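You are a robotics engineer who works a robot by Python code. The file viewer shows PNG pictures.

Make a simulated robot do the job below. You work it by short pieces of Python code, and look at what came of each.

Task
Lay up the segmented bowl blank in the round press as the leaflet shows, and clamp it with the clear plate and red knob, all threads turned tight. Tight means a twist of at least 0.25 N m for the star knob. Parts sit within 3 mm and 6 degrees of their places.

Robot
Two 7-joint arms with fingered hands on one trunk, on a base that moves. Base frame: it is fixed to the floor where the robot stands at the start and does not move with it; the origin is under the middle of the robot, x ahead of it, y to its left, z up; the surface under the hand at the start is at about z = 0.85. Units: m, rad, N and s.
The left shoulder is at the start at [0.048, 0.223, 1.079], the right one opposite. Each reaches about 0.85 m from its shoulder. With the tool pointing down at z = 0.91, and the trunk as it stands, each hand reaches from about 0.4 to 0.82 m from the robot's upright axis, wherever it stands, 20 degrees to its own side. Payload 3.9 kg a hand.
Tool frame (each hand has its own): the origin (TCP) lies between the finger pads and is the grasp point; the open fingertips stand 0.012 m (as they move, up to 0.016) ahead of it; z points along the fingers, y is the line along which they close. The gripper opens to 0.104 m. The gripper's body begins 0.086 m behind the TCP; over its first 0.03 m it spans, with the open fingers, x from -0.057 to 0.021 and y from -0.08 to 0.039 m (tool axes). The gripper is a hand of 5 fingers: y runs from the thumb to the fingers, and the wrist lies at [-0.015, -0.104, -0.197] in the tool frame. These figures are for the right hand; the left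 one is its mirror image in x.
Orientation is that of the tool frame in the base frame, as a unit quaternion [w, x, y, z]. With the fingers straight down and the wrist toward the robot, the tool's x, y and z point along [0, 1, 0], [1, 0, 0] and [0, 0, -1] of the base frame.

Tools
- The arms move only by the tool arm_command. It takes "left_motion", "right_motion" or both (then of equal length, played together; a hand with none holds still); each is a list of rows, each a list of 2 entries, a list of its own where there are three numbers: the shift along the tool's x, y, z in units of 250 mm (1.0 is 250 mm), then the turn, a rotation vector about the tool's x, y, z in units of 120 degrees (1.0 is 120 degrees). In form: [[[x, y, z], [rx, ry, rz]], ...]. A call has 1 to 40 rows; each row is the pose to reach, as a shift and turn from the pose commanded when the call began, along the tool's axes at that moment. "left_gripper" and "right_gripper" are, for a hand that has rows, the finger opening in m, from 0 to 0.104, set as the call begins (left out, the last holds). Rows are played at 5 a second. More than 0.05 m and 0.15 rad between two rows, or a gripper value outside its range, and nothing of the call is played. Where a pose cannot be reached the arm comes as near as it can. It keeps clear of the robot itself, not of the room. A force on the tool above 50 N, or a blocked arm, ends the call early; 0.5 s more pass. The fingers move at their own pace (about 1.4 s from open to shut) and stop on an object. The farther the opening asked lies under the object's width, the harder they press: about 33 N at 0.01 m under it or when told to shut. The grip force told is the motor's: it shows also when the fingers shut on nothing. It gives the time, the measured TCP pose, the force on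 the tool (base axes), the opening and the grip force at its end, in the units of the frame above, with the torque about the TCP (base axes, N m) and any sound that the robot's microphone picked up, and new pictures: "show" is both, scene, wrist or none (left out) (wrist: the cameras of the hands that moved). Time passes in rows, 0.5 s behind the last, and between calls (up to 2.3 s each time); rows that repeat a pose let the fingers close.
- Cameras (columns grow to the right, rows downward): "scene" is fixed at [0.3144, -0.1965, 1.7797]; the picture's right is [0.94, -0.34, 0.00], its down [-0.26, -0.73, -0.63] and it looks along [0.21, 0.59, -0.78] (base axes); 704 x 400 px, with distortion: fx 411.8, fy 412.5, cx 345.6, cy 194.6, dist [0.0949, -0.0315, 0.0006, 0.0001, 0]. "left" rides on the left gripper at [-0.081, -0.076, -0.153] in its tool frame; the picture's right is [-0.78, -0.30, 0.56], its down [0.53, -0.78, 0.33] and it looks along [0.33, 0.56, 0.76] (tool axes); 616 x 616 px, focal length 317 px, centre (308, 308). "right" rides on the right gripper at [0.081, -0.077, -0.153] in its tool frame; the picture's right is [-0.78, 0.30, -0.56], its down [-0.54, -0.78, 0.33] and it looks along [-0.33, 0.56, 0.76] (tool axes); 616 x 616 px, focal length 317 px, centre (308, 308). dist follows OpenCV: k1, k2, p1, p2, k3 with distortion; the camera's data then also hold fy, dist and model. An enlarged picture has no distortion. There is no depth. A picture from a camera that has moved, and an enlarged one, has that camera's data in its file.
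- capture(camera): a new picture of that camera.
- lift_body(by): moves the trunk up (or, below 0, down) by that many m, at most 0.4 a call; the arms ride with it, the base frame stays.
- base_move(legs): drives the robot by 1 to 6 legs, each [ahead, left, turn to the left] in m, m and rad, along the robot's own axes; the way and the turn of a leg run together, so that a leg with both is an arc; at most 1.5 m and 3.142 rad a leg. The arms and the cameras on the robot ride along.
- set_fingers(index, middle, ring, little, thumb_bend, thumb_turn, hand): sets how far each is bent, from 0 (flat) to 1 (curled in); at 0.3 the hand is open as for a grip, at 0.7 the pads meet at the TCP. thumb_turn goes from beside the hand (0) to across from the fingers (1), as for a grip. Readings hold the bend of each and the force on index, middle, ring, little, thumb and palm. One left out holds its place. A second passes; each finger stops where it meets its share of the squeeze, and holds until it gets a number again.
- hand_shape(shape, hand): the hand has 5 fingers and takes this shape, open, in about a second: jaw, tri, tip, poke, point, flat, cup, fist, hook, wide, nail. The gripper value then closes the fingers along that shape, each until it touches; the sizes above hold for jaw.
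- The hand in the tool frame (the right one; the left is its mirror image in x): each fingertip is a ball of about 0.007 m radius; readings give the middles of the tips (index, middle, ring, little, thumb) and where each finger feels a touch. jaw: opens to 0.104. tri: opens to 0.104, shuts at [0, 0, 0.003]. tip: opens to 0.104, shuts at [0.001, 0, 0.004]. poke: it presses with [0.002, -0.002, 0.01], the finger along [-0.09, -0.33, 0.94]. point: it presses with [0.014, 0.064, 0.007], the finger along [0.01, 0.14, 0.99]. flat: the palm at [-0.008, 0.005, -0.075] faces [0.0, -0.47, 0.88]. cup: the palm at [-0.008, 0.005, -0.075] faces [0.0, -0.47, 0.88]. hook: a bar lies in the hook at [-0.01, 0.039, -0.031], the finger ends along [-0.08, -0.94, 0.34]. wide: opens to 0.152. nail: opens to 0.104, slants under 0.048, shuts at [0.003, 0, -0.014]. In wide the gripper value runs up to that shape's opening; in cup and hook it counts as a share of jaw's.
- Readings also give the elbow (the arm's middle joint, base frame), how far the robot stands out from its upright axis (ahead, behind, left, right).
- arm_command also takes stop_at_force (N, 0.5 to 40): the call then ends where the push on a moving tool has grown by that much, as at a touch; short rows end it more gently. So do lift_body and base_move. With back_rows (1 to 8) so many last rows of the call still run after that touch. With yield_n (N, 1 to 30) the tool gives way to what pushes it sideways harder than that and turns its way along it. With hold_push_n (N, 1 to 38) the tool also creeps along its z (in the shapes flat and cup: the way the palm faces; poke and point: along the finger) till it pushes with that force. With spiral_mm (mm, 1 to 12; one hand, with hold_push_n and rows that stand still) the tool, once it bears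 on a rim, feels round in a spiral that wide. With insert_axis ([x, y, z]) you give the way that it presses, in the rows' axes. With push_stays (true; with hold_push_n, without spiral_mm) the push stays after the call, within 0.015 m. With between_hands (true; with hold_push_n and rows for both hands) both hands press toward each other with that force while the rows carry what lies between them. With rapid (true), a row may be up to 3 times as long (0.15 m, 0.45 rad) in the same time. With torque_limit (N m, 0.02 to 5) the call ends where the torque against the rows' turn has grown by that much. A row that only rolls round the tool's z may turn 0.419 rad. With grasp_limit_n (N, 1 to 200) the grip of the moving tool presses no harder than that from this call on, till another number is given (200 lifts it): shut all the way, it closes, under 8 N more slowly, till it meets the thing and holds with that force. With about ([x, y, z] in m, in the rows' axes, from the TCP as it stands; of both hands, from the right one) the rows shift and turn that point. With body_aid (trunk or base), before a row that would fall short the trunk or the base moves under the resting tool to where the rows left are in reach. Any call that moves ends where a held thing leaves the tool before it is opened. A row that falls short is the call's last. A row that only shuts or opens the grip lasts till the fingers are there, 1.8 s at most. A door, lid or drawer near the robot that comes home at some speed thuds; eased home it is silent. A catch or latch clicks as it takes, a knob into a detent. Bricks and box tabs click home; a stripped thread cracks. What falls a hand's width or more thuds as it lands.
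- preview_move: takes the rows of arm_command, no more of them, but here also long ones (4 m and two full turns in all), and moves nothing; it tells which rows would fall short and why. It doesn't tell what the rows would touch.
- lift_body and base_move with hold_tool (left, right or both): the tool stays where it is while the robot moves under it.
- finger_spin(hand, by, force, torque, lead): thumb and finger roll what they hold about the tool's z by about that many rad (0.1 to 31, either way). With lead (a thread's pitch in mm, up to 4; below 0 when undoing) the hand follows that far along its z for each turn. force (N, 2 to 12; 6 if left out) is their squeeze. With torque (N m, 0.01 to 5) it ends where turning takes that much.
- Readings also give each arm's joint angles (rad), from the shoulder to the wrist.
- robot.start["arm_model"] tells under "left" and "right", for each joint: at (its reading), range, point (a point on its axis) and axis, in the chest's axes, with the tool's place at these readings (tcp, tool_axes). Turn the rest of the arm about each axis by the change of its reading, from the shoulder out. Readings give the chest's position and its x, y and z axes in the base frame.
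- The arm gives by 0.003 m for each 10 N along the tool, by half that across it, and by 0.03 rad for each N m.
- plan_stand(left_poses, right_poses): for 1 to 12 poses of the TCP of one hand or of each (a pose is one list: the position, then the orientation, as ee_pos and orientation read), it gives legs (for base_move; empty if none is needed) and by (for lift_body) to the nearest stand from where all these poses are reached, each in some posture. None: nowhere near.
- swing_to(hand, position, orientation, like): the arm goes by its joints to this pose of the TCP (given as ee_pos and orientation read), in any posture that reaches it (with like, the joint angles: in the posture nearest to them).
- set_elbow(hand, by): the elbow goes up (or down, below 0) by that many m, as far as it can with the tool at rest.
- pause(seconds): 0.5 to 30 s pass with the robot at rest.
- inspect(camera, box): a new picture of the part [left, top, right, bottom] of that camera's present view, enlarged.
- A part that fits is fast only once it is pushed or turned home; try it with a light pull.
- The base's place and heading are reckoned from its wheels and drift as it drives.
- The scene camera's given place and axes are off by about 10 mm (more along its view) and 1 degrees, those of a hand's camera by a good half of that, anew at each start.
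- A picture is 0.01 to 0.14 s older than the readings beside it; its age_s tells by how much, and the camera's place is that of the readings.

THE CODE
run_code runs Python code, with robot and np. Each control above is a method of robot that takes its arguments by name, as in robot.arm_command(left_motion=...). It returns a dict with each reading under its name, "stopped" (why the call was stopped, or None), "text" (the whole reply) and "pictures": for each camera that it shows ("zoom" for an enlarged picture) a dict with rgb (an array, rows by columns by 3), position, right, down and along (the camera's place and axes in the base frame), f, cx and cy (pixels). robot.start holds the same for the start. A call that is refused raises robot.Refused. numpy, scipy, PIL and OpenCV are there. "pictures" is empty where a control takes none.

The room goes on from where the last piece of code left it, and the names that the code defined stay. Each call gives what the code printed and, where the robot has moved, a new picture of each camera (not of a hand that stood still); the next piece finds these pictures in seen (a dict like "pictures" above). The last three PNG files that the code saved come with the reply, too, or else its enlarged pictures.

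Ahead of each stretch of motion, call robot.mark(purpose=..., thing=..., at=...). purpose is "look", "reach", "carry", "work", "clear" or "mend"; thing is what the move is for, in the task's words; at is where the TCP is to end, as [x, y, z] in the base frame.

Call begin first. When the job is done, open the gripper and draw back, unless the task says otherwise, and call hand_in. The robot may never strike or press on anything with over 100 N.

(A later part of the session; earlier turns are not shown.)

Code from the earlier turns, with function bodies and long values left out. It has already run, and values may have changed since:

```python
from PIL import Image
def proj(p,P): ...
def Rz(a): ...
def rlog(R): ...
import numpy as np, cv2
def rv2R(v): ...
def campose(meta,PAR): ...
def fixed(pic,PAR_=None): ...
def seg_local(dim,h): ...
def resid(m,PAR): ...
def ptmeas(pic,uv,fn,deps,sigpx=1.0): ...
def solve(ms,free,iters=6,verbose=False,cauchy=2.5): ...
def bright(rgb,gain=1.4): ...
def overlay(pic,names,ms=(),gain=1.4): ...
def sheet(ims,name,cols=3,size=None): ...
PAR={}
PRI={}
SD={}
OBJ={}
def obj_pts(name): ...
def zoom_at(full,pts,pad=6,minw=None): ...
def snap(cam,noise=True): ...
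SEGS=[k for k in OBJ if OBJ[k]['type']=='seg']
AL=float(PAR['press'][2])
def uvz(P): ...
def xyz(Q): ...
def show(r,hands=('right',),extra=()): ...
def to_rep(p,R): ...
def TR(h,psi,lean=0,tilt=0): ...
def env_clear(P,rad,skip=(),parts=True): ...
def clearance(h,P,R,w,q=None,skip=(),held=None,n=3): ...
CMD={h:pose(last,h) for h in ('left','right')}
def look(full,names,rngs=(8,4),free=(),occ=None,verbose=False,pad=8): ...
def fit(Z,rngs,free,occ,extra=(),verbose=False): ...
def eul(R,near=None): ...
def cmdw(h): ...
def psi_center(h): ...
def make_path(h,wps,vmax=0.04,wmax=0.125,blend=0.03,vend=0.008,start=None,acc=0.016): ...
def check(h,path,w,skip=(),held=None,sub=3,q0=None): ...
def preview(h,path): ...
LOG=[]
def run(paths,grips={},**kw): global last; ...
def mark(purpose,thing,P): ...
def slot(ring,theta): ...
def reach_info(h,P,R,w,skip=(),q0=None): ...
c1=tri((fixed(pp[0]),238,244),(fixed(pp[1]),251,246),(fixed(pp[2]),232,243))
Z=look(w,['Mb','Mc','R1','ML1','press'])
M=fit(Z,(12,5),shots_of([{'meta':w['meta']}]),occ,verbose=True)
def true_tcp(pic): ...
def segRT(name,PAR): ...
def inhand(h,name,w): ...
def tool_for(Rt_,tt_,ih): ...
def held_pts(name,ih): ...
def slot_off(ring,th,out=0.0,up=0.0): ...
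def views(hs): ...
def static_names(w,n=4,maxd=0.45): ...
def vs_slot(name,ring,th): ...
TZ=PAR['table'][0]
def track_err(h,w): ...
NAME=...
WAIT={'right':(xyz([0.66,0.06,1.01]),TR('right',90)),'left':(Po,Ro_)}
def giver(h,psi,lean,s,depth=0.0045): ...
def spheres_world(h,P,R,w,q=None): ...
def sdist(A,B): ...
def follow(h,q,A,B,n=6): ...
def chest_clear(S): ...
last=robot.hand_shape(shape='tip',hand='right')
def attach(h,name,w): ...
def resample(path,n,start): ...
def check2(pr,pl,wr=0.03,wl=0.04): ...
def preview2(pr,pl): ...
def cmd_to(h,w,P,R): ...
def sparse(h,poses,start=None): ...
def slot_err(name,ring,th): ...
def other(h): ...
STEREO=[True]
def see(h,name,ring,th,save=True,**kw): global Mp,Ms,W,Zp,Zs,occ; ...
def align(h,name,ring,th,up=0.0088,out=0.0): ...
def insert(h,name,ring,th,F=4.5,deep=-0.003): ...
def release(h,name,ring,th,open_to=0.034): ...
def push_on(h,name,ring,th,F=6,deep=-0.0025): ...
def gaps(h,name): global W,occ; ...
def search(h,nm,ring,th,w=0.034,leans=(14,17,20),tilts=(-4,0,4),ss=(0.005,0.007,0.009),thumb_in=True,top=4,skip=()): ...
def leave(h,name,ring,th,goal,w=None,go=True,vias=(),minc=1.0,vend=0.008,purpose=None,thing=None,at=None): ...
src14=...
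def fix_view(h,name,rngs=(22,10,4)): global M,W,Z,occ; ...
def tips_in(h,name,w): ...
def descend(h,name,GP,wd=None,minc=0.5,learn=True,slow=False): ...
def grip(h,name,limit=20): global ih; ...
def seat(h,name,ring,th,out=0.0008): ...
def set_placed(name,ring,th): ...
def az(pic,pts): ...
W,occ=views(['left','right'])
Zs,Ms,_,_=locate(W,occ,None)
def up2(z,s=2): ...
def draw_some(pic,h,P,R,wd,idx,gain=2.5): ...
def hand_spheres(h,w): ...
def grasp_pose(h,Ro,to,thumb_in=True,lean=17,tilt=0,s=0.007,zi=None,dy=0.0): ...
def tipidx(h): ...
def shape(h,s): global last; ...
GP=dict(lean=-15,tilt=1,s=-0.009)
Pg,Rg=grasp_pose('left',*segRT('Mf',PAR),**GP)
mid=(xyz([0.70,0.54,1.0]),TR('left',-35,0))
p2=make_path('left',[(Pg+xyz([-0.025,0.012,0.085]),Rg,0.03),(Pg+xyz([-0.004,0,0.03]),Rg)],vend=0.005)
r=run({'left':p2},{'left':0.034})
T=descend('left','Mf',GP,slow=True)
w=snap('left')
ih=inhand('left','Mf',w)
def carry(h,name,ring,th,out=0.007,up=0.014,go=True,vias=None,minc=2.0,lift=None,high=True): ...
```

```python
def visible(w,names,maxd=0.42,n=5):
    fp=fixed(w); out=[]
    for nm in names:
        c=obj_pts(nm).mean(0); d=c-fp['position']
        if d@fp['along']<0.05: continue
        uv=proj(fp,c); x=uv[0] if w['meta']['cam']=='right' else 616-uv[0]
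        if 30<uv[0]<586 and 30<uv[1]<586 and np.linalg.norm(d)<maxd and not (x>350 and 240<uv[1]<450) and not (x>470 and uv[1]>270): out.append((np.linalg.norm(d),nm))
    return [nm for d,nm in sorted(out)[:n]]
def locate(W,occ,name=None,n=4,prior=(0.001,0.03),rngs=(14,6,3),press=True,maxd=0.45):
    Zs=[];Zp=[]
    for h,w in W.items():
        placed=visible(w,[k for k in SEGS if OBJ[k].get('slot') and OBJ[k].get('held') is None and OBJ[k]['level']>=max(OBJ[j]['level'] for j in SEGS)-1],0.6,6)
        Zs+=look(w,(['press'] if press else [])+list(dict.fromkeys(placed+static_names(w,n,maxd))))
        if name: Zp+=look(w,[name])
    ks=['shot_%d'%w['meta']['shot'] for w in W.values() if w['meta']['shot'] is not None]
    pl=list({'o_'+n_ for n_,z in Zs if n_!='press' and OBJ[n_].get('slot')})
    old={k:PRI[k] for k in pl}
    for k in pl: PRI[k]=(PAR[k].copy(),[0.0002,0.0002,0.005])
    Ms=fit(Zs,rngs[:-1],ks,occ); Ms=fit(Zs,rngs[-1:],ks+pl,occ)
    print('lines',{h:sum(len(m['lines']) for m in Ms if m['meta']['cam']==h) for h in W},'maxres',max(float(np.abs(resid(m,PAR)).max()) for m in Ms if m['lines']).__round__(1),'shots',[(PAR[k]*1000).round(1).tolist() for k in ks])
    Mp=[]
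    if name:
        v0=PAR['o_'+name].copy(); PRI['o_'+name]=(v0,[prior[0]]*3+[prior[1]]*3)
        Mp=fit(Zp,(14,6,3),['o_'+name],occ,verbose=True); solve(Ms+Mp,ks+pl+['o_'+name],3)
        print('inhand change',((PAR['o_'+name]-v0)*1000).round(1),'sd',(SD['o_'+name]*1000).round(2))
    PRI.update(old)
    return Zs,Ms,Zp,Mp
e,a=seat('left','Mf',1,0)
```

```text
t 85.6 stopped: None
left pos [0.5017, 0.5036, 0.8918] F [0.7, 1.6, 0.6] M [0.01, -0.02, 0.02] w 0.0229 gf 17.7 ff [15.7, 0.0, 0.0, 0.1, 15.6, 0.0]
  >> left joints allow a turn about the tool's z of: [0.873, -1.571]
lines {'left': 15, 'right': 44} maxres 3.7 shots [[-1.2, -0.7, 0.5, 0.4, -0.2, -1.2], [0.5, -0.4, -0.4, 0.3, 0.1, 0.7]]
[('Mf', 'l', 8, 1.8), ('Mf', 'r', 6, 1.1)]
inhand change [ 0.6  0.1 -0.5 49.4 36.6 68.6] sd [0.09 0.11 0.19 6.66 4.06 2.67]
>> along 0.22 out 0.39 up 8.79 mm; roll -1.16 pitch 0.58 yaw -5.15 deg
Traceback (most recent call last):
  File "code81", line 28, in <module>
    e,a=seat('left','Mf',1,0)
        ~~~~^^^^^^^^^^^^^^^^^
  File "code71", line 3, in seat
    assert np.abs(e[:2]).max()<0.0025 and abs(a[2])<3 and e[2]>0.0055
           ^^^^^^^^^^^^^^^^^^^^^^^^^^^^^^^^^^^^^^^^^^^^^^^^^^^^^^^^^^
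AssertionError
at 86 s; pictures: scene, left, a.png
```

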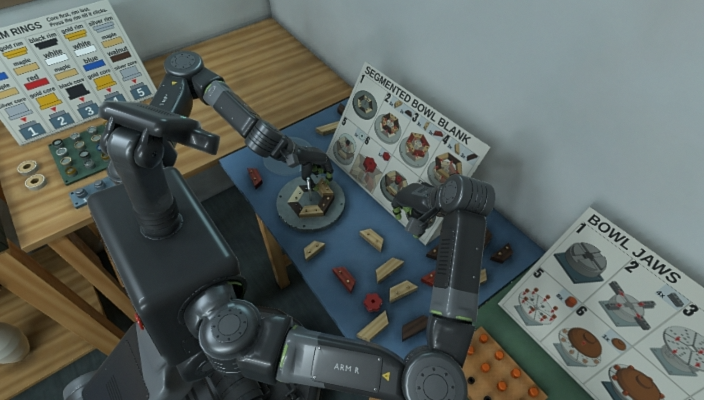

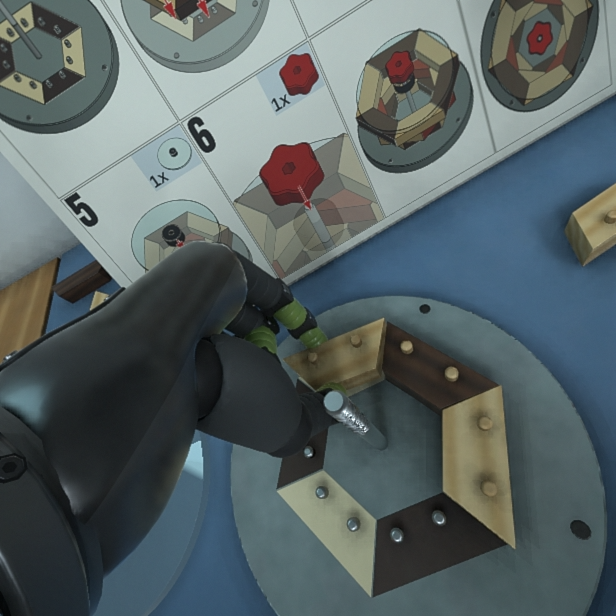

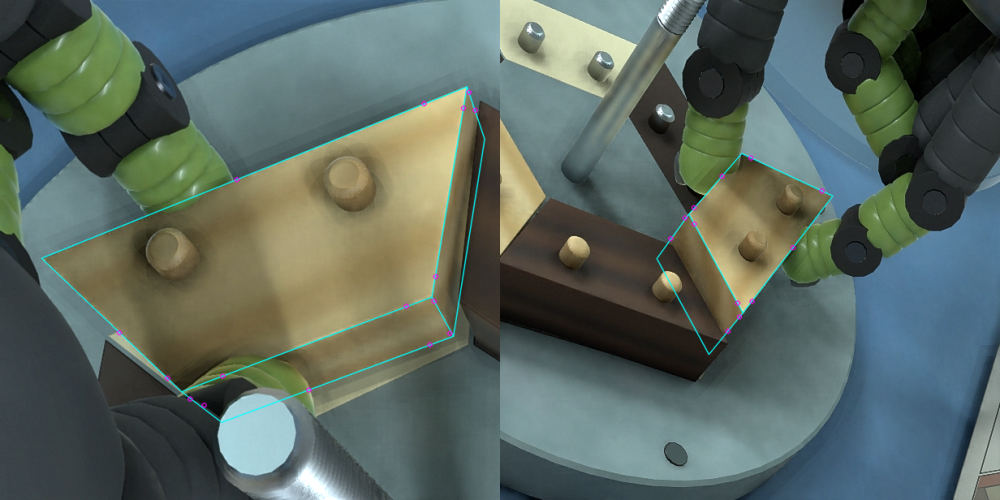

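```python
for l in LOG[-16:]:
    f=np.array(l['left_fingertips']); print(l['time_s'],l['left_shape'],l['left_grip_width'],l['left_gripper_force'],f[0],f[1],f[4],l.get('left_touch'),l['left_bend'])
e,a=see('left','Mf',1,0)
```

```text
52.9 tri 0.0195 20.3 [-0.0094  0.016   0.0041] [0.0079 0.0159 0.0039] [-0.0006 -0.0186  0.002 ] [[-0.0098, 0.0119, 0.0038], [0.0075, 0.0118, 0.0039], None, None, [-0.0013, -0.0138, 0.0026]] [0.63, 0.63, 1.0, 1.0, 0.61, 1.0]
53.7 tri 0.0195 20.1 [-0.0094  0.016   0.0041] [0.0079 0.0159 0.0039] [-0.0006 -0.0186  0.002 ] [[-0.0094, 0.0114, 0.0037], [0.0087, 0.0119, 0.0045], None, None, [-0.001, -0.0144, 0.0029]] [0.63, 0.63, 1.0, 1.0, 0.61, 1.0]
55.2 tri 0.0361 0.0 [-0.008   0.025   0.0041] [0.0095 0.0249 0.0038] [ 0.0004 -0.0255  0.0031] None [0.56, 0.56, 0.97, 0.97, 0.56, 1.0]
59.2 tri 0.0364 0.0 [-0.008   0.025   0.0041] [0.0095 0.0249 0.0038] [ 0.0004 -0.0255  0.0031] None [0.56, 0.56, 0.95, 0.97, 0.56, 1.0]
60.3 tri 0.0364 0.0 [-0.008   0.025   0.0041] [0.0095 0.0249 0.0038] [ 0.0004 -0.0255  0.0031] None [0.56, 0.56, 0.95, 0.97, 0.56, 1.0]
61.4 tri 0.0211 19.8 [-0.009   0.0157  0.0039] [0.0085 0.0166 0.0041] [-0.0005 -0.0197  0.0029] [[-0.0089, 0.0105, 0.0043], [0.0094, 0.0117, 0.0033], None, None, [0.0007, -0.0148, 0.0032]] [0.63, 0.63, 0.96, 0.98, 0.61, 1.0]
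66.0 tri 0.0185 20.6 [-0.009   0.0157  0.0039] [0.0085 0.0166 0.0041] [-0.0014 -0.02    0.0031] [[-0.0085, 0.0116, 0.0041], [0.009, 0.0115, 0.0042], None, None, [-0.0005, -0.0143, 0.0031]] [0.63, 0.63, 1.0, 1.0, 0.61, 1.0]
66.9 tri 0.0179 20.0 [-0.009   0.0157  0.0039] [0.0085 0.0166 0.0041] [ 0.0001 -0.0197  0.0031] [[-0.0089, 0.011, 0.0043], [0.0091, 0.012, 0.0033], None, None, [0.0007, -0.0141, 0.0026]] [0.63, 0.63, 1.0, 1.0, 0.61, 1.0]
68.2 tri 0.0179 20.4 [-0.0087  0.0153  0.0045] [0.0085 0.0166 0.0041] [ 0.0001 -0.0197  0.0031] [[-0.0091, 0.0114, 0.004], [0.0091, 0.012, 0.0041], None, None, [0.0001, -0.0148, 0.0037]] [0.63, 0.63, 1.0, 1.0, 0.61, 1.0]
70.1 tri 0.0345 0.0 [-0.0092  0.0255  0.0043] [0.0077 0.0253 0.0033] [-0.0002 -0.0264  0.0029] None [0.55, 0.56, 0.96, 0.97, 0.57, 1.0]
73.8 tri 0.0347 0.1 [-0.0092  0.0255  0.0043] [0.0077 0.0253 0.0033] [-0.0002 -0.0264  0.0029] None [0.55, 0.56, 0.95, 0.96, 0.57, 1.0]
77.1 tip 0.0339 0.0 [0.0005 0.0242 0.0043] [ 0.0088 -0.0041 -0.0467] [ 0.0005 -0.0251  0.0031] None [0.56, 0.93, 0.95, 0.96, 0.57, 1.0]
78.6 tip 0.0339 0.1 [0.0005 0.0242 0.0043] [ 0.0088 -0.0041 -0.0467] [ 0.0005 -0.0251  0.0031] None [0.56, 0.93, 0.95, 0.96, 0.57, 1.0]
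79.9 tip 0.0225 18.0 [-0.0012  0.017   0.004 ] [ 0.0092 -0.0042 -0.0528] [ 0.0002 -0.0181  0.0026] [[-0.0017, 0.0129, 0.0048], None, None, None, [-0.0006, -0.013, 0.0013]] [0.62, 0.96, 0.98, 0.99, 0.61, 1.0]
84.3 tip 0.0218 18.3 [-0.0012  0.017   0.004 ] [ 0.0096 -0.003  -0.0581] [-0.0018 -0.0172  0.0021] [[-0.0009, 0.0152, 0.0045], None, None, None, [-0.0025, -0.0118, 0.002]] [0.62, 1.0, 1.0, 1.0, 0.61, 1.0]
85.6 tip 0.0229 17.7 [-0.0034  0.0166  0.0037] [ 0.0096 -0.003  -0.0581] [-0.0011 -0.017   0.0024] [[-0.0036, 0.0144, 0.0037], None, None, None, [-0.0016, -0.0125, 0.0024]] [0.62, 1.0, 1.0, 1.0, 0.61, 1.0]
lines {'left': 17, 'right': 44} maxres 3.8 shots [[-1.1, -0.8, -0.2, 0.4, -0.2, -1.2], [0.3, -0.0, -0.3, 0.4, 0.2, 0.6]]
[('Mf', 'l', 7, 1.6), ('Mf', 'r', 6, 1.1)]
inhand change [ 0.1 -0.  -0.1 -0.5  1.2 -1.8] sd [0.1  0.11 0.2  6.77 4.06 2.97]
>> along 0.08 out 0.33 up 8.83 mm; roll -1.12 pitch 0.67 yaw -5.13 deg
at 86 s; pictures: a.png
```

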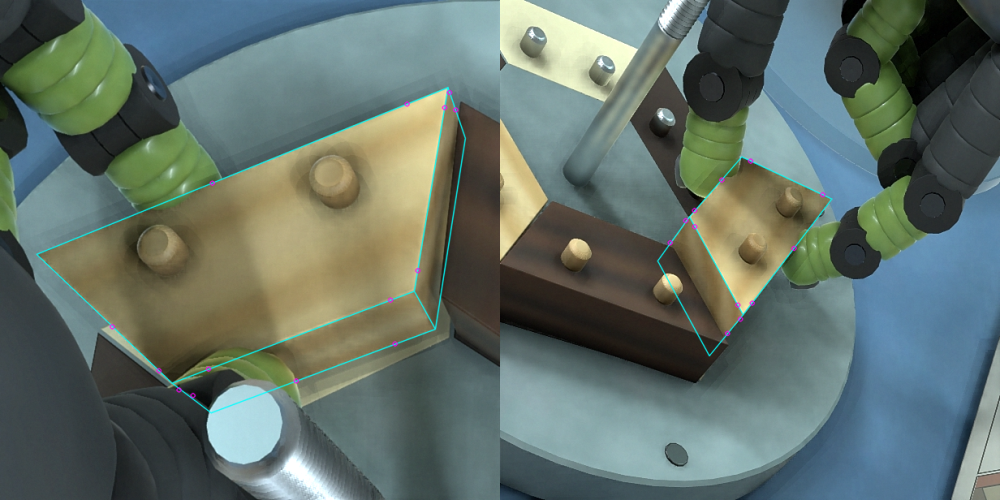

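```python
def nudge_yaw(h,name,deg):
    """replace the measured in-hand pose by one turned about the pinch"""
    Ro,to=segRT(name,PAR); Pt,Rt=true_tcp(W[h]); c=Pt+Rt@[0,0,0.003]; Q=Rz(np.radians(deg)); Rn,tn=Q@Ro,Q@(to-c)+c
    p,R=campose(OBJ[name]['held'],PAR); PAR['o_'+name]=np.r_[R.T@(tn-p),rlog(R.T@Rn@OBJ[name]['R0'].T)]
nudge_yaw('left','Mf',2.0); print(vs_slot('Mf',1,0))
e,a=insert('left','Mf',1,0,F=5)
```

```text
along 0.08 out 0.74 up 8.83 mm; roll -1.13 pitch 0.65 yaw -3.13 deg
t 86.8 stopped: None
left pos [0.4995, 0.5039, 0.8836] F [0.0, 0.3, 3.5] M [0.03, 0.0, 0.05] w 0.0229 gf 18.6 ff [16.5, 0.0, 0.1, 0.0, 16.0, 0.0]
  >> left joints allow a turn about the tool's z of: [0.873, -1.396]
lines {'left': 14, 'right': 43} maxres 3.9 shots [[-1.3, -1.1, 0.6, -0.2, 0.3, -1.2], [0.4, -0.1, -0.3, 0.4, 0.1, 0.5]]
[('Mf', 'l', 6, 0.8), ('Mf', 'r', 3, 0.9)]
inhand change [ 0.3 -0.1 -0.6 -3.6  6.3  8.1] sd [0.09 0.12 0.23 7.24 4.84 2.42]
>> along -0.27 out -0.12 up -0.17 mm; roll 0.02 pitch 0.04 yaw -0.65 deg
at 87 s; pictures: scene, left, a.png
```

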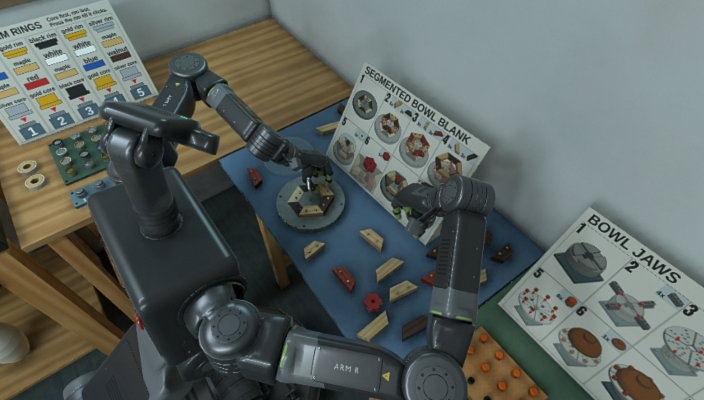

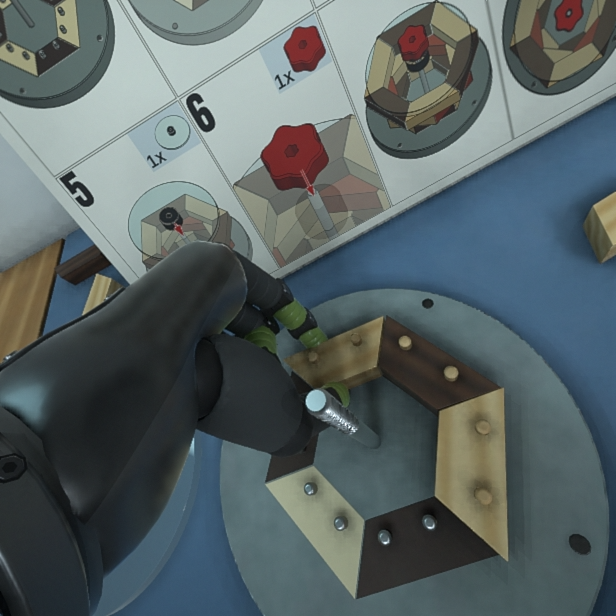

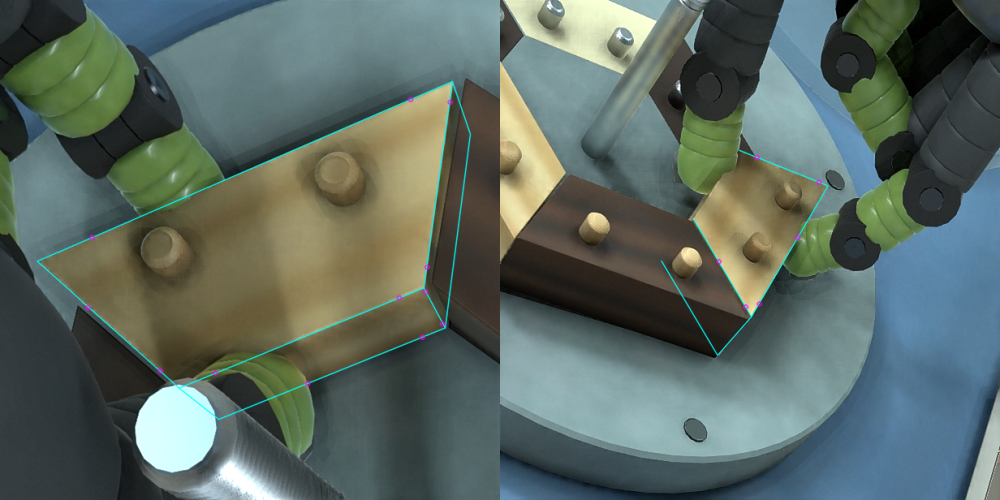

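```python
def gaps(h,name):
    global W,occ,Zs,Ms
    W,occ=views([h,other(h)] if STEREO[0] else [h]); Zs,Ms,_,_=locate(W,occ,None); w=W[h]
    Pt,Rt=true_tcp(w); Ro,to=segRT(name,PAR); T=(np.array(last[h+'_fingertips'])[tipidx(h)]@Rt.T+Pt-to)@Ro
    g=np.abs(T[:,1])-0.013-0.007; print('gaps mm',(g*1000).round(1),'clear',clearance(h,Pt,Rt,last[h+'_grip_width'],skip=(name,)),vs_slot(name,*OBJ[name]['slot']))
    Pc,Rc=cmdw(h); OFF[h]=Pt-Pc
    return g,T
OFF={'left':np.zeros(3),'right':np.zeros(3)}
def leave(h,name,ring,th,goal,w=None,go=True,vias=(),minc=1.0,vend=0.008,purpose=None,thing=None,at=None,rise=None):
    P,R=cmdw(h); o=-slot(ring,th)[0][:,1]; w0=last[h+'_grip_width']
    a=P+[0,0,0.028]+0.0005*o; b=P+0.022*o; b[2]=max(PAR['press'][3]+0.094+0.03,a[2]+0.02) if rise is None else P[2]+rise
    path=make_path(h,[(a,R,0.008),(b,R,0.025)]+list(vias)+list(goal),vend=vend,acc=0.013)
    sv=CMD[h]; CMD[h]=to_rep(P+OFF[h],R)
    ck=check(h,[(p+OFF[h],q) for p,q in path],max(w0,w or 0),skip=('press',)); CMD[h]=sv; pv=preview(h,path)
    still=[cmdw(other(h))]*len(path); c2=check2(*((path,still) if h=='right' else (still,path))); print(len(path),ck,pv,c2[:4])
    if go:
        assert ck[0][0][0]>minc and pv.startswith('every') and c2[1]>0.02
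        mark(purpose or 'clear',thing or NAME[name],goal[-1][0] if at is None else at); r=run({h:path},{} if w is None else {h:w}); show(r,(h,),extra=('joint angles',))
    return path
r=release('left','Mf',1,0,0.036); g,T=gaps('left','Mf'); assert g.min()>0.002
p=leave('left','Mf',1,0,[WAIT['left']])
W,occ=views(['left','right']); Zs,Ms,_,_=locate(W,occ,None)
for n in ('Mb','W3','Mf'): print(n,vs_slot(n,*OBJ[n]['slot']))
sheet([overlay(z,['Mb','W3','Mf'],[],1.6) for n,z in Zs if n=='press'],'a.png',2,size=500)
```

```text
t 88.7 stopped: None
left pos [0.4995, 0.5043, 0.8836] F [-0.3, 0.0, -0.4] M [-0.01, -0.01, 0.02] w 0.0374 gf 0.0 ff [0.1, 0.0, 0.0, 0.0, 0.0, 0.1]
  >> left joints allow a turn about the tool's z of: [0.873, -1.396]
lines {'left': 18, 'right': 49} maxres 3.3 shots [[-0.3, 0.7, -1.4, -0.7, 0.3, -1.4], [0.6, -0.6, -0.2, 0.2, 0.2, 0.5]]
gaps mm [4.4 5.9] clear [(2.6, 'press'), (4.7, 'post'), (20.4, 'table')] along -0.09 out -0.02 up 0.00 mm; roll 0.00 pitch 0.00 yaw 0.12 deg
19 ([(4.6, 'post', 0), (5.3, 'Mf', 0), (24.6, 'table', 0), (25.7, 'W3', 0), (41.9, 'Mb', 0)], 'ikfail 0', array([ 1.85,  1.08, -1.39,  1.32,  2.2 , -1.69, -1.19])) every row is in reach ('arms', np.float64(0.211), 'chest', np.float64(0.134))
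t 93.5 stopped: None
left pos [0.4885, 0.7576, 1.0103] F [0.1, -0.7, 0.4] M [0.01, -0.02, 0.01] w 0.0377 gf 0.0 ff [0.0, 0.1, 0.1, 0.1, 0.1, 0.0]
   joint angles [1.838, 1.068, -1.365, 1.325, 2.18, -1.695, -1.169]
  >> left joints allow a turn about the tool's z of: [1.222, -4.189]
lines {'left': 46, 'right': 50} maxres 4.6 shots [[2.1, -0.3, -0.8, 0.4, 0.5, 0.6], [0.5, -0.3, -0.1, 0.4, 0.2, 0.6]]
Mb along -0.61 out 0.06 up 0.00 mm; roll 0.00 pitch 0.00 yaw -0.97 deg
W3 along -0.68 out -0.11 up 0.00 mm; roll 0.00 pitch 0.00 yaw -2.11 deg
Mf along -0.16 out -0.04 up 0.00 mm; roll 0.00 pitch 0.00 yaw 0.87 deg
at 94 s; pictures: scene, left, a.png
```

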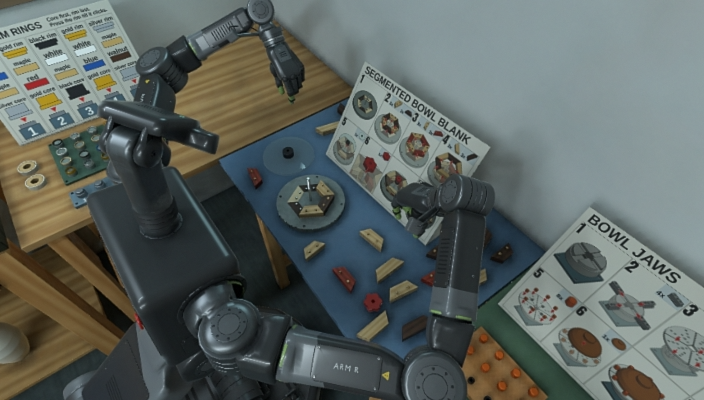

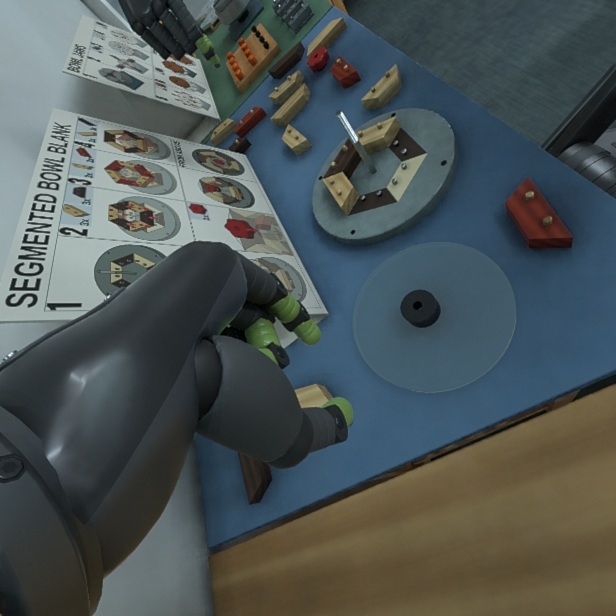

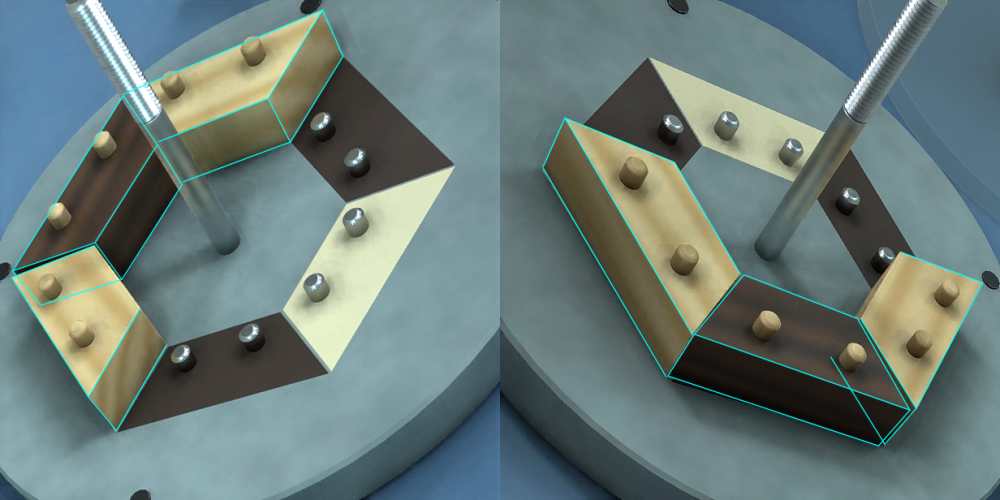

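```python
def approach(h,name,GP,wd=0.036,vias=(),up=0.03,minc=3,go=True):
    Pg,Rg=grasp_pose(h,*segRT(name,PAR),**GP)
    path=make_path(h,list(vias)+[(Pg+[0,0,up+0.035],Rg,0.025),(Pg+[0,0,up],Rg)],vend=0.005,acc=0.014)
    ck=check(h,path,max(wd,last[h+'_grip_width'])); pv=preview(h,path+[(Pg,Rg)]); print(len(path),ck,pv,clearance(h,Pg,Rg,wd,skip=('table',)))
    if not go: return
    assert ck[0][0][0]>minc and pv.startswith('every')
    mark('reach',NAME[name],Pg); r=run({h:path},{h:wd}); show(r,(h,),extra=('joint angles',))
GP=dict(lean=20,tilt=0,s=0.008)
approach('right','W1',GP,wd=0.031)
w,k=fix_view('right','W1'); print(track_err('right',w)); print(tips_in('right','W1',w).round(4))
zc=zoom_at(w,c1[0][None]); im=bright(zc['rgb'],1.6).copy(); uv=proj(fixed(zc),c1[0]); cv2.drawMarker(im,(int(uv[0]),int(uv[1])),(255,0,0),0,15)
sheet([overlay(z,[n],M,2) for n,z in Z[:2]]+[im],'a.png',3,size=500)
```

```text
7 ([(9.9, 'leaflet', 6), (19.5, 'W1', 6), (20.0, 'R2', 6), (33.9, 'table', 6), (38.4, 'WL2', 6)], 'ikfail 0', array([ 1.37,  0.98, -1.09,  1.58,  1.83, -1.2 , -1.23])) every row is in reach [(2.4, 'W1'), (2.7, 'R2'), (3.0, 'leaflet')]
t 95.4 stopped: None
right pos [0.7088, 0.2138, 0.896] F [0.3, -0.4, -0.7] M [0.01, 0.01, 0.03] w 0.0302 gf 0.0 ff [0.1, 0.0, 0.0, 0.0, 0.1, 0.1]
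   joint angles [1.356, 0.972, -1.061, 1.592, 1.812, -1.222, -1.216]
  >> right joints allow a turn about the tool's z of: [3.491, -2.269]
[('W1', 'r', 8, 1.0), ('R2', 'r', 9, 1.5), ('ML1', 'r', 7, 1.2), ('Me', 'r', 7, 0.8)]
shot [ 1.1  0.8 -0.3  0.1  1.  -0. ]
('true-cmd', array([-0.62, -0.35,  0.98]), array([-8.3,  3.3,  0.1]), 'pic-cmd', array([-0.65, -1.4 ,  0.94]), array([-9.4,  2.5,  0.4]), 'read-cmd', (array([-1.3,  1.5, -0.3]), array([-8.3,  1.4,  0.9])))
[[ 0.0081 -0.0218  0.0409]
 [ 0.0086  0.0243  0.0422]]
at 95 s; pictures: scene, right, a.png
```

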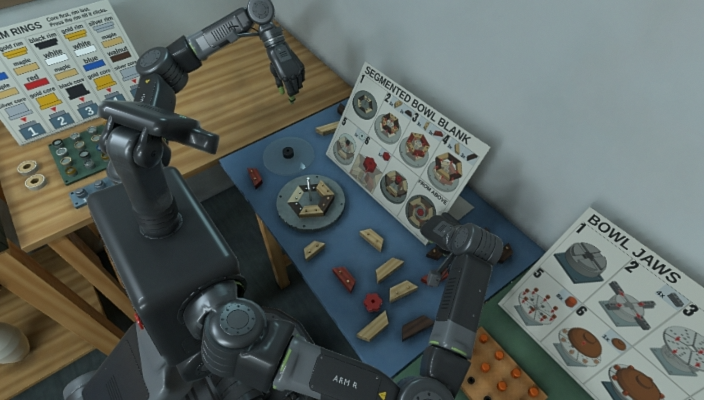

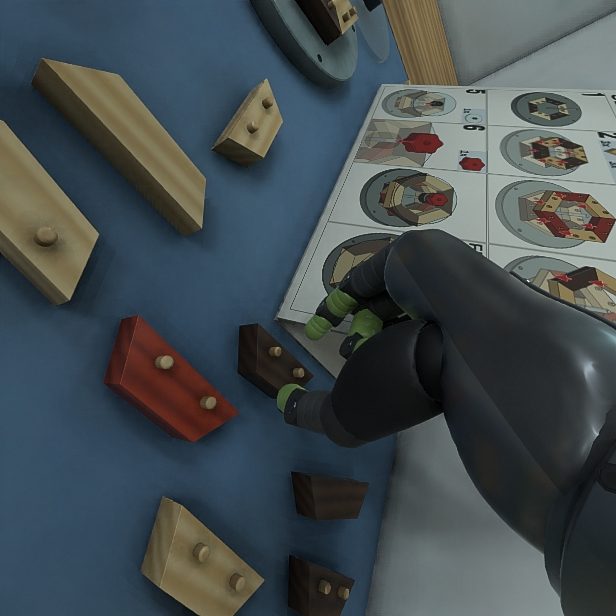

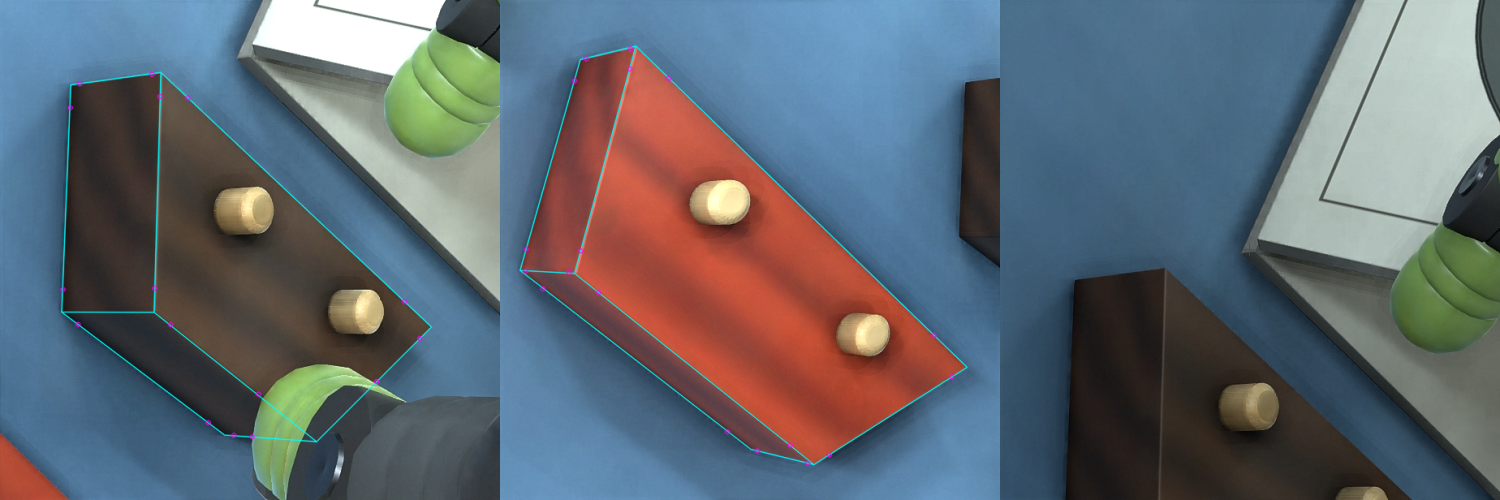

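```python
exec(src14.replace("[[0,1,4]]","[tipidx(h)]").replace("min(ff[0],ff[1],ff[4])>2","min(ff[i] for i in tipidx(h))>2").replace("r[h+'_grip_width']>0.017","r[h+'_grip_width']>0.014")
     .replace("r=run({h:path},{h:wd} if wd else {})","r=run({h:path},{h:wd} if wd else {},**({'stop_at_force':4} if slow else {}))").replace("PAR['o_'+name]=0.5*(OBJ[name]['free0']+OBJ[name]['tab0']); ",""))
T=descend('right','W1',GP,slow=True)
assert last['stopped'] is None and T[:,2].min()>0.007 and T[:,2].max()<0.015 and abs(T[0,0])<0.012
grip('right','W1',18)
```

```text
[('W1', 'r', 8, 1.0), ('R2', 'r', 9, 1.4), ('ML1', 'r', 7, 1.1), ('Me', 'r', 7, 0.8)]
shot [ 1.1  0.7 -0.3  0.1  1.  -0. ]
corr [ 0.6  0.4 -1. ] [(2.0, 'W1'), (2.8, 'R2'), (3.3, 'leaflet')]
t 97.0 stopped: None
right pos [0.7097, 0.2116, 0.865] F [-0.5, 0.0, -0.5] M [0.0, 0.03, 0.0] w 0.0302 gf 0.0 ff [0.1, 0.0, 0.0, 0.0, 0.0, 0.0]
  >> right joints allow a turn about the tool's z of: [3.491, -2.269]
[('W1', 'r', 7, 1.6), ('R2', 'r', 9, 0.9), ('ML1', 'r', 7, 1.7)]
shot [ 0.2 -1.7  0.1  0.   0.3 -0.4]
tips [[0.0072, -0.0208, 0.0098], [0.0078, 0.0253, 0.0109]] [(0.8, 'W1'), (2.1, 'R2'), (3.7, 'table')]
t 98.3 stopped: None
right pos [0.7088, 0.2124, 0.8665] F [0.5, 1.1, 2.5] M [0.04, 0.04, -0.09] w 0.0221 gf 18.1 ff [16.0, 0.0, 0.1, 0.1, 16.4, 0.1]
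  >> right joints allow a turn about the tool's z of: [3.491, -2.269]
[('R2', 'r', 9, 1.3), ('ML1', 'r', 7, 1.6), ('Mc', 'r', 7, 0.7)]
Traceback (most recent call last):
  File "code86", line 5, in <module>
    grip('right','W1',18)
    ~~~~^^^^^^^^^^^^^^^^^
ValueError: need at least one array to concatenate
at 98 s; pictures: scene, right, a.png
```

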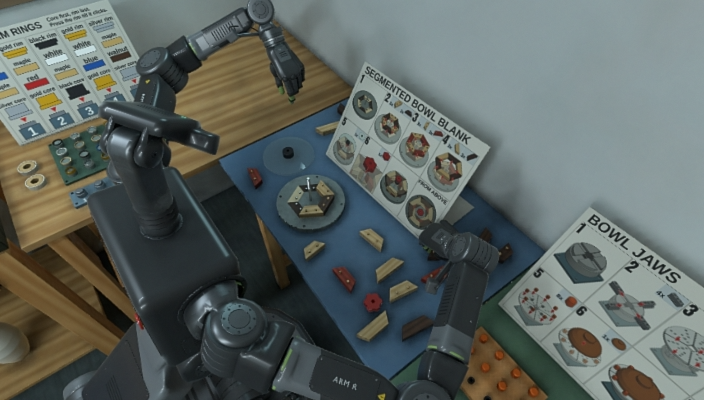

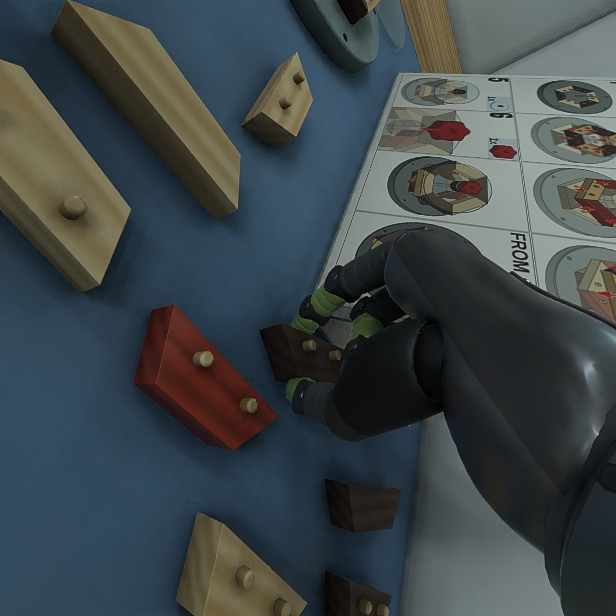

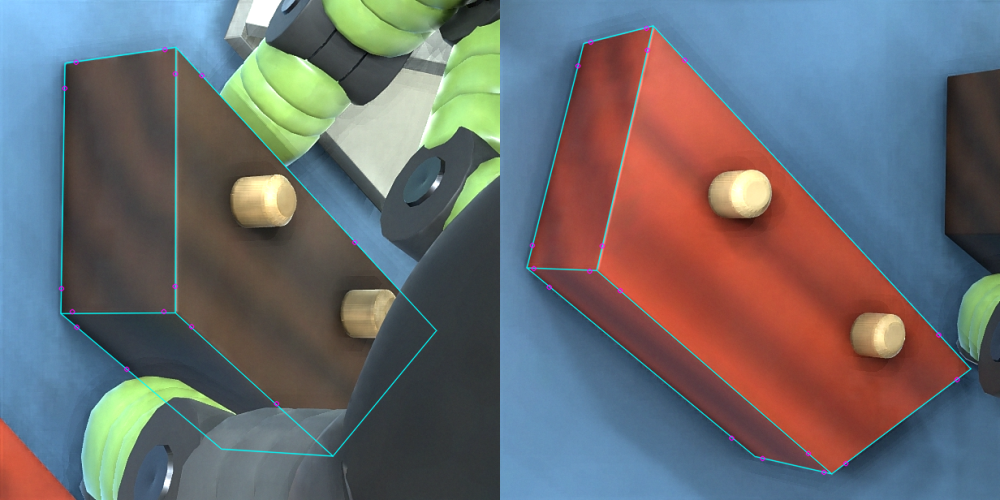

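```python
print(last['right_fingertips'],last['right_touch'])
W,occ=views(['right']); w=W['right']; k='shot_%d'%w['meta']['shot']
Z=look(w,['R2','ML1','Mc']); M=fit(Z,(12,5),[k],occ,verbose=True)
Zp=look(w,['W1'],pad=18); z=Zp[0][1]
Image.fromarray(overlay(z,['W1'],[],2.6)).resize((1000,1000),Image.BICUBIC).save('a.png'); print(OBJ['W1'],PAR['o_W1'])
```

```text
[[0.0098, 0.0153, 0.004], [-0.0085, -0.0024, -0.0541], [-0.0251, -0.0068, -0.061], [-0.0356, -0.0082, -0.0664], [-0.0013, -0.0171, 0.0037]] [[0.0076, 0.0124, 0.0049], None, None, None, [-0.0004, -0.0129, 0.0025]]
[('R2', 'r', 9, 1.1), ('ML1', 'r', 7, 1.6), ('Mc', 'r', 7, 0.7)]
{'type': 'seg', 'ring': 1, 'level': -1} [ 0.71760352  0.21664913 -1.24493164]
at 98 s; pictures: a.png
```

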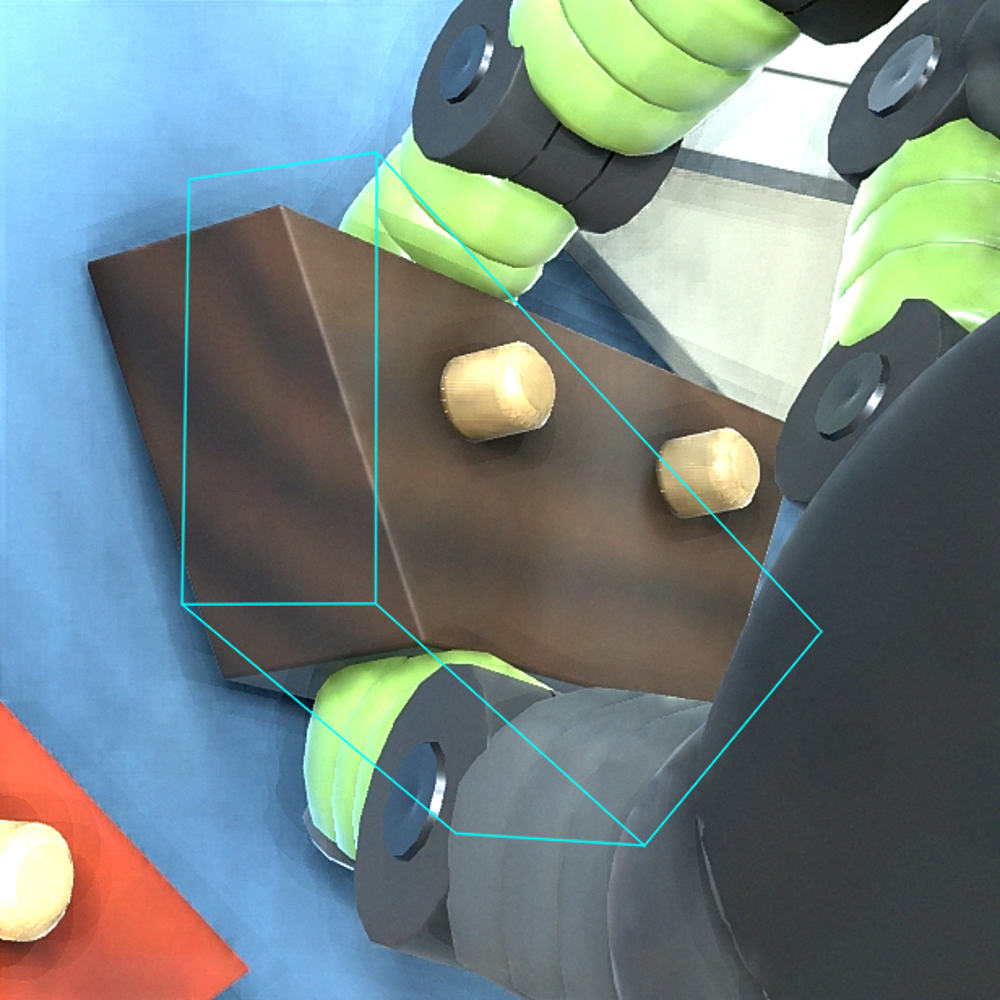

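```python
attach('right','W1',w)
Vl=seg_local(PAR['dim1'],PAR['h'][0])
def vert(name,i): return lambda PAR: (lambda R,t: R@seg_local(PAR['dim%d'%OBJ[name]['ring']],PAR['h'][0])[i]+t)(*segRT(name,PAR))
uv0=proj(fixed(z),obj_pts('W1'))/0.616; print(uv0.round())
pts={5:(88,264),1:(282,206),2:(427,640),6:(224,679)}
Mq=[ptmeas(z,(u*0.616,v*0.616),vert('W1',i),['o_W1'],2.0) for i,(u,v) in pts.items()]
PRI['o_W1']=(PAR['o_W1'].copy(),[0.004]*3+[0.5]*3); solve(Mq,['o_W1'],10,cauchy=1000); PRI.pop('o_W1')
Mp=fit(Zp,(10,5,3),['o_W1'],occ,verbose=True); ih=inhand('right','W1',w)
Ro,to=segRT('W1',PAR); print('tips',((np.array(last['right_fingertips'])[[0,4]]-ih[1])@ih[0]).round(4),'up',Ro[:,2].round(3),'z',to[2]-TZ,uvz(obj_pts('W1').T).T.round(4))
Image.fromarray(overlay(z,['W1'],Mp,2.6)).save('a.png')
for th in (60,180):
    P,R=tool_for(*slot(1,th),ih); print(th,np.degrees(eul(R,psi_center('right'))-[AL,0,0]).round(),reach_info('right',P,R,0.03))
```

```text
[[821. 631.]
 [376. 152.]
 [375. 603.]
 [644. 845.]
 [643. 630.]
 [188. 178.]
 [181. 604.]
 [455. 833.]]
[('W1', 'r', 7, 1.8)]
tips [[ 0.0089 -0.0169  0.0091]
 [ 0.0099  0.0174  0.0085]] up [-0.097  0.1    0.99 ] z 0.0021251975558249647 [[ 0.7707  0.0439  0.8701]
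 [ 0.7109  0.019   0.8691]
 [ 0.7344  0.0011  0.8729]
 [ 0.7667  0.0145  0.8734]
 [ 0.7719  0.0417  0.8526]
 [ 0.7121  0.0169  0.8516]
 [ 0.7356 -0.0011  0.8554]
 [ 0.7679  0.0123  0.856 ]]
60 [ 38. -16.  -8.] (True, array([ 1.82,  0.01, -1.73,  1.99,  0.79, -1.46,  1.33]), 'sw 0.376', [(1.9, 'press'), (11.3, 'post'), (19.7, 'table'), (23.6, 'Mf')])
180 [158. -16.  -8.] (True, array([ 1.54,  0.28, -1.43,  1.66,  2.17, -1.32, -1.57]), 'sw 0.456', [(-1.1, 'Mb'), (1.9, 'press'), (8.3, 'W3'), (11.3, 'post')])
at 98 s; pictures: a.png
```

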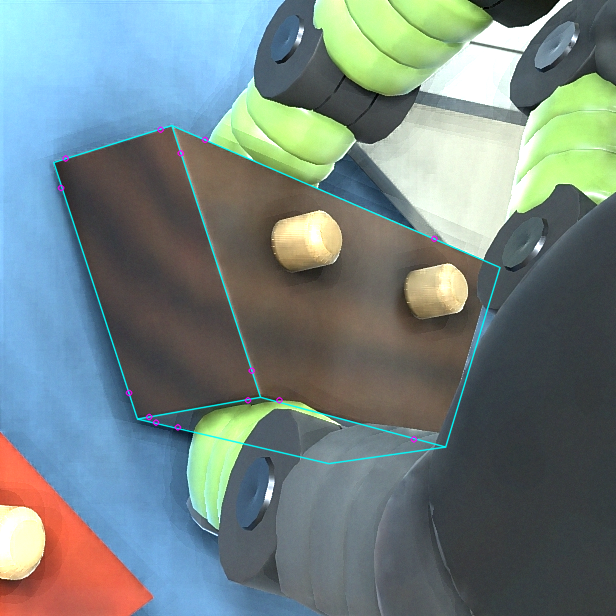

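```python
e,a=carry('right','W1',1,60,lift=xyz([-0.004,-0.002,0.05]),vias=[(xyz([0.68,0.08,0.985]),TR('right',75,18),0.06)],minc=2.5)
print(last['right_fingertips'])
```

```text
18 ([(3.9, 'held-Mf', 17), (4.3, 'held-leaflet', 2), (6.6, 'leaflet', 0), (6.8, 'R2', 0), (14.0, 'held-press', 17)], 'ikfail 0', array([ 1.67,  0.01, -1.57,  1.97,  0.73, -1.58,  1.17])) every row is in reach ('arms', np.float64(0.11), 'chest', np.float64(0.094))
t 102.5 stopped: None
right pos [0.4655, 0.5293, 0.8978] F [-1.7, 1.3, 1.1] M [-0.03, -0.03, 0.02] w 0.018 gf 18.9 ff [17.4, 0.0, 0.0, 0.0, 17.2, 0.0]
   joint angles [1.682, 0.016, -1.574, 1.983, 0.737, -1.58, 1.178]
  >> right joints allow a turn about the tool's z of: [1.222, -2.793]
lines {'right': 30, 'left': 29} maxres 4.8 shots [[-0.0, 0.4, -0.2, 0.2, 0.3, -0.0], [0.4, -0.0, -1.7, 0.4, -0.7, -0.9]]
[('W1', 'r', 1, 0.7), ('W1', 'l', 2, 0.4)]
inhand change [ -2.   -0.6  -0.5  39.8  16.  100. ] sd [ 0.37  0.72  0.44 25.33 16.67 22.45]
>> along 4.21 out 7.85 up 13.00 mm; roll -5.36 pitch -2.59 yaw -1.34 deg
[[0.0009, 0.0171, 0.0043], [-0.0082, -0.0022, -0.0589], [-0.0249, -0.0037, -0.0654], [-0.038, -0.0062, -0.0706], [-0.0012, -0.0179, 0.0026]]
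at 103 s; pictures: scene, right, a.png
```

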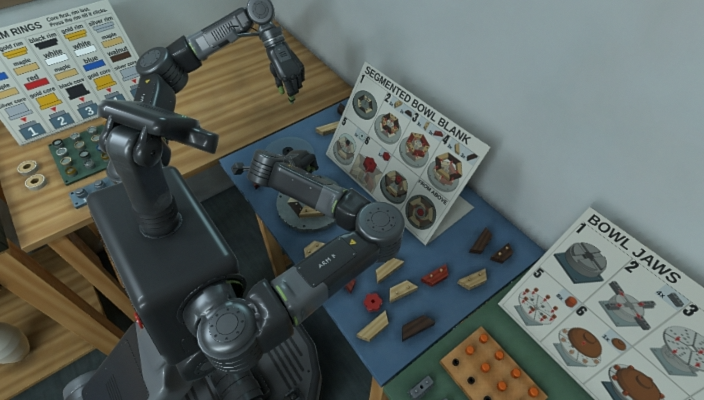

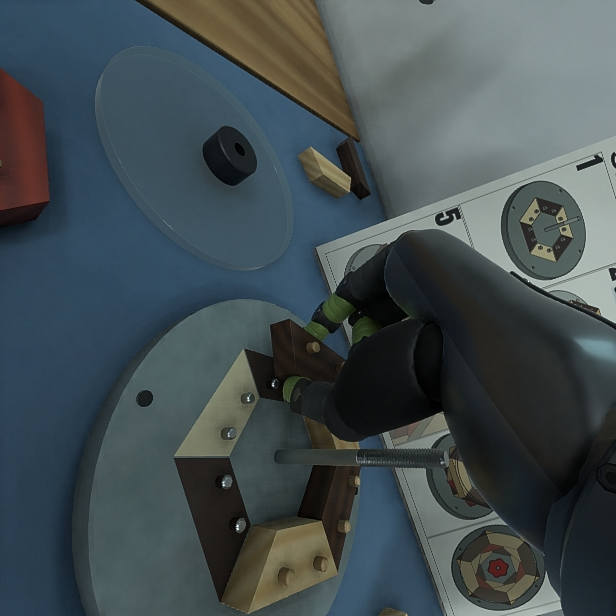

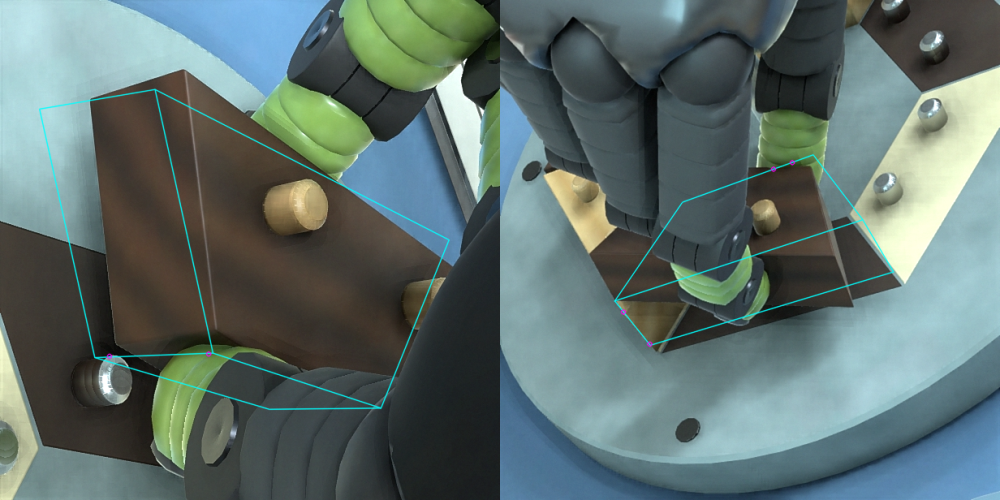

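```python
def refit(h,name,angs=(-20,-15,-10,-5,0,5,10,15,20),base=None):
    global Zp,Mp,ih
    v0=PAR['o_'+name].copy() if base is None else base.copy(); PAR['o_'+name]=v0.copy()
    Ro,to=segRT(name,PAR); Pt,Rt=true_tcp(W[h]); c=Pt+Rt@[0,-0.013,0.003]; p,R=campose(OBJ[name]['held'],PAR)
    Zp=[x for w in W.values() for x in look(w,[name],pad=16)]; best=None
    for a in angs:
        Q=rv2R(Rt[:,2]*np.radians(a)); Rn,tn=Q@Ro,Q@(to-c)+c
        v=np.r_[R.T@(tn-p),rlog(R.T@Rn@OBJ[name]['R0'].T)]; PAR['o_'+name]=v.copy(); PRI['o_'+name]=(v.copy(),[0.003]*3+[0.08]*3)
        try: Mq=fit(Zp,(24,12,5,3),['o_'+name],occ)
        except ValueError: continue
        sc=0
        for m in Mq:
            if m['lines']:
                rr=np.abs(resid(m,PAR)).reshape(-1,2).max(1); sc+=sum(l['span'] for l,x in zip(m['lines'],rr) if x<2.5)
        if best is None or sc>best[0]: best=(sc,a,PAR['o_'+name].copy(),Mq)
    PAR['o_'+name]=best[2]; Mp=best[3]; ih=inhand(h,name,W[h])
    print('best',round(best[0]),best[1],[len(m['lines']) for m in Mp],'tips',((np.array(last[h+'_fingertips'])[tipidx(h)]-ih[1])@ih[0]).round(4).tolist())
    sheet([overlay(z,[n],Mp,2) for n,z in Zp],'a.png',2,size=600)
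refit('right','W1',base=PRI['o_W1'][0]); print(vs_slot('W1',1,60)); print('Mf',vs_slot('Mf',1,0))
P,R=tool_for(*slot(1,60),ih); print(np.degrees(eul(R,psi_center('right'))-[AL,0,0]).round(),clearance('right',P,R,0.03)); print(env_clear(held_pts('W1',(segRT('W1',PAR))),0.0)['Mf'])
```

```text
best 1401 10 [6, 5] tips [[0.0077, -0.0168, 0.0095], [0.0087, 0.0183, 0.0109]]
along -1.51 out 5.35 up 15.37 mm; roll -4.80 pitch 6.28 yaw -15.26 deg
Mf along -0.34 out 0.04 up 0.00 mm; roll 0.00 pitch 0.00 yaw 0.78 deg
[ 55. -11.  -1.] [(3.3, 'press'), (4.4, 'post'), (21.0, 'table')]
0.0001438209263857175
at 103 s; pictures: a.png
```

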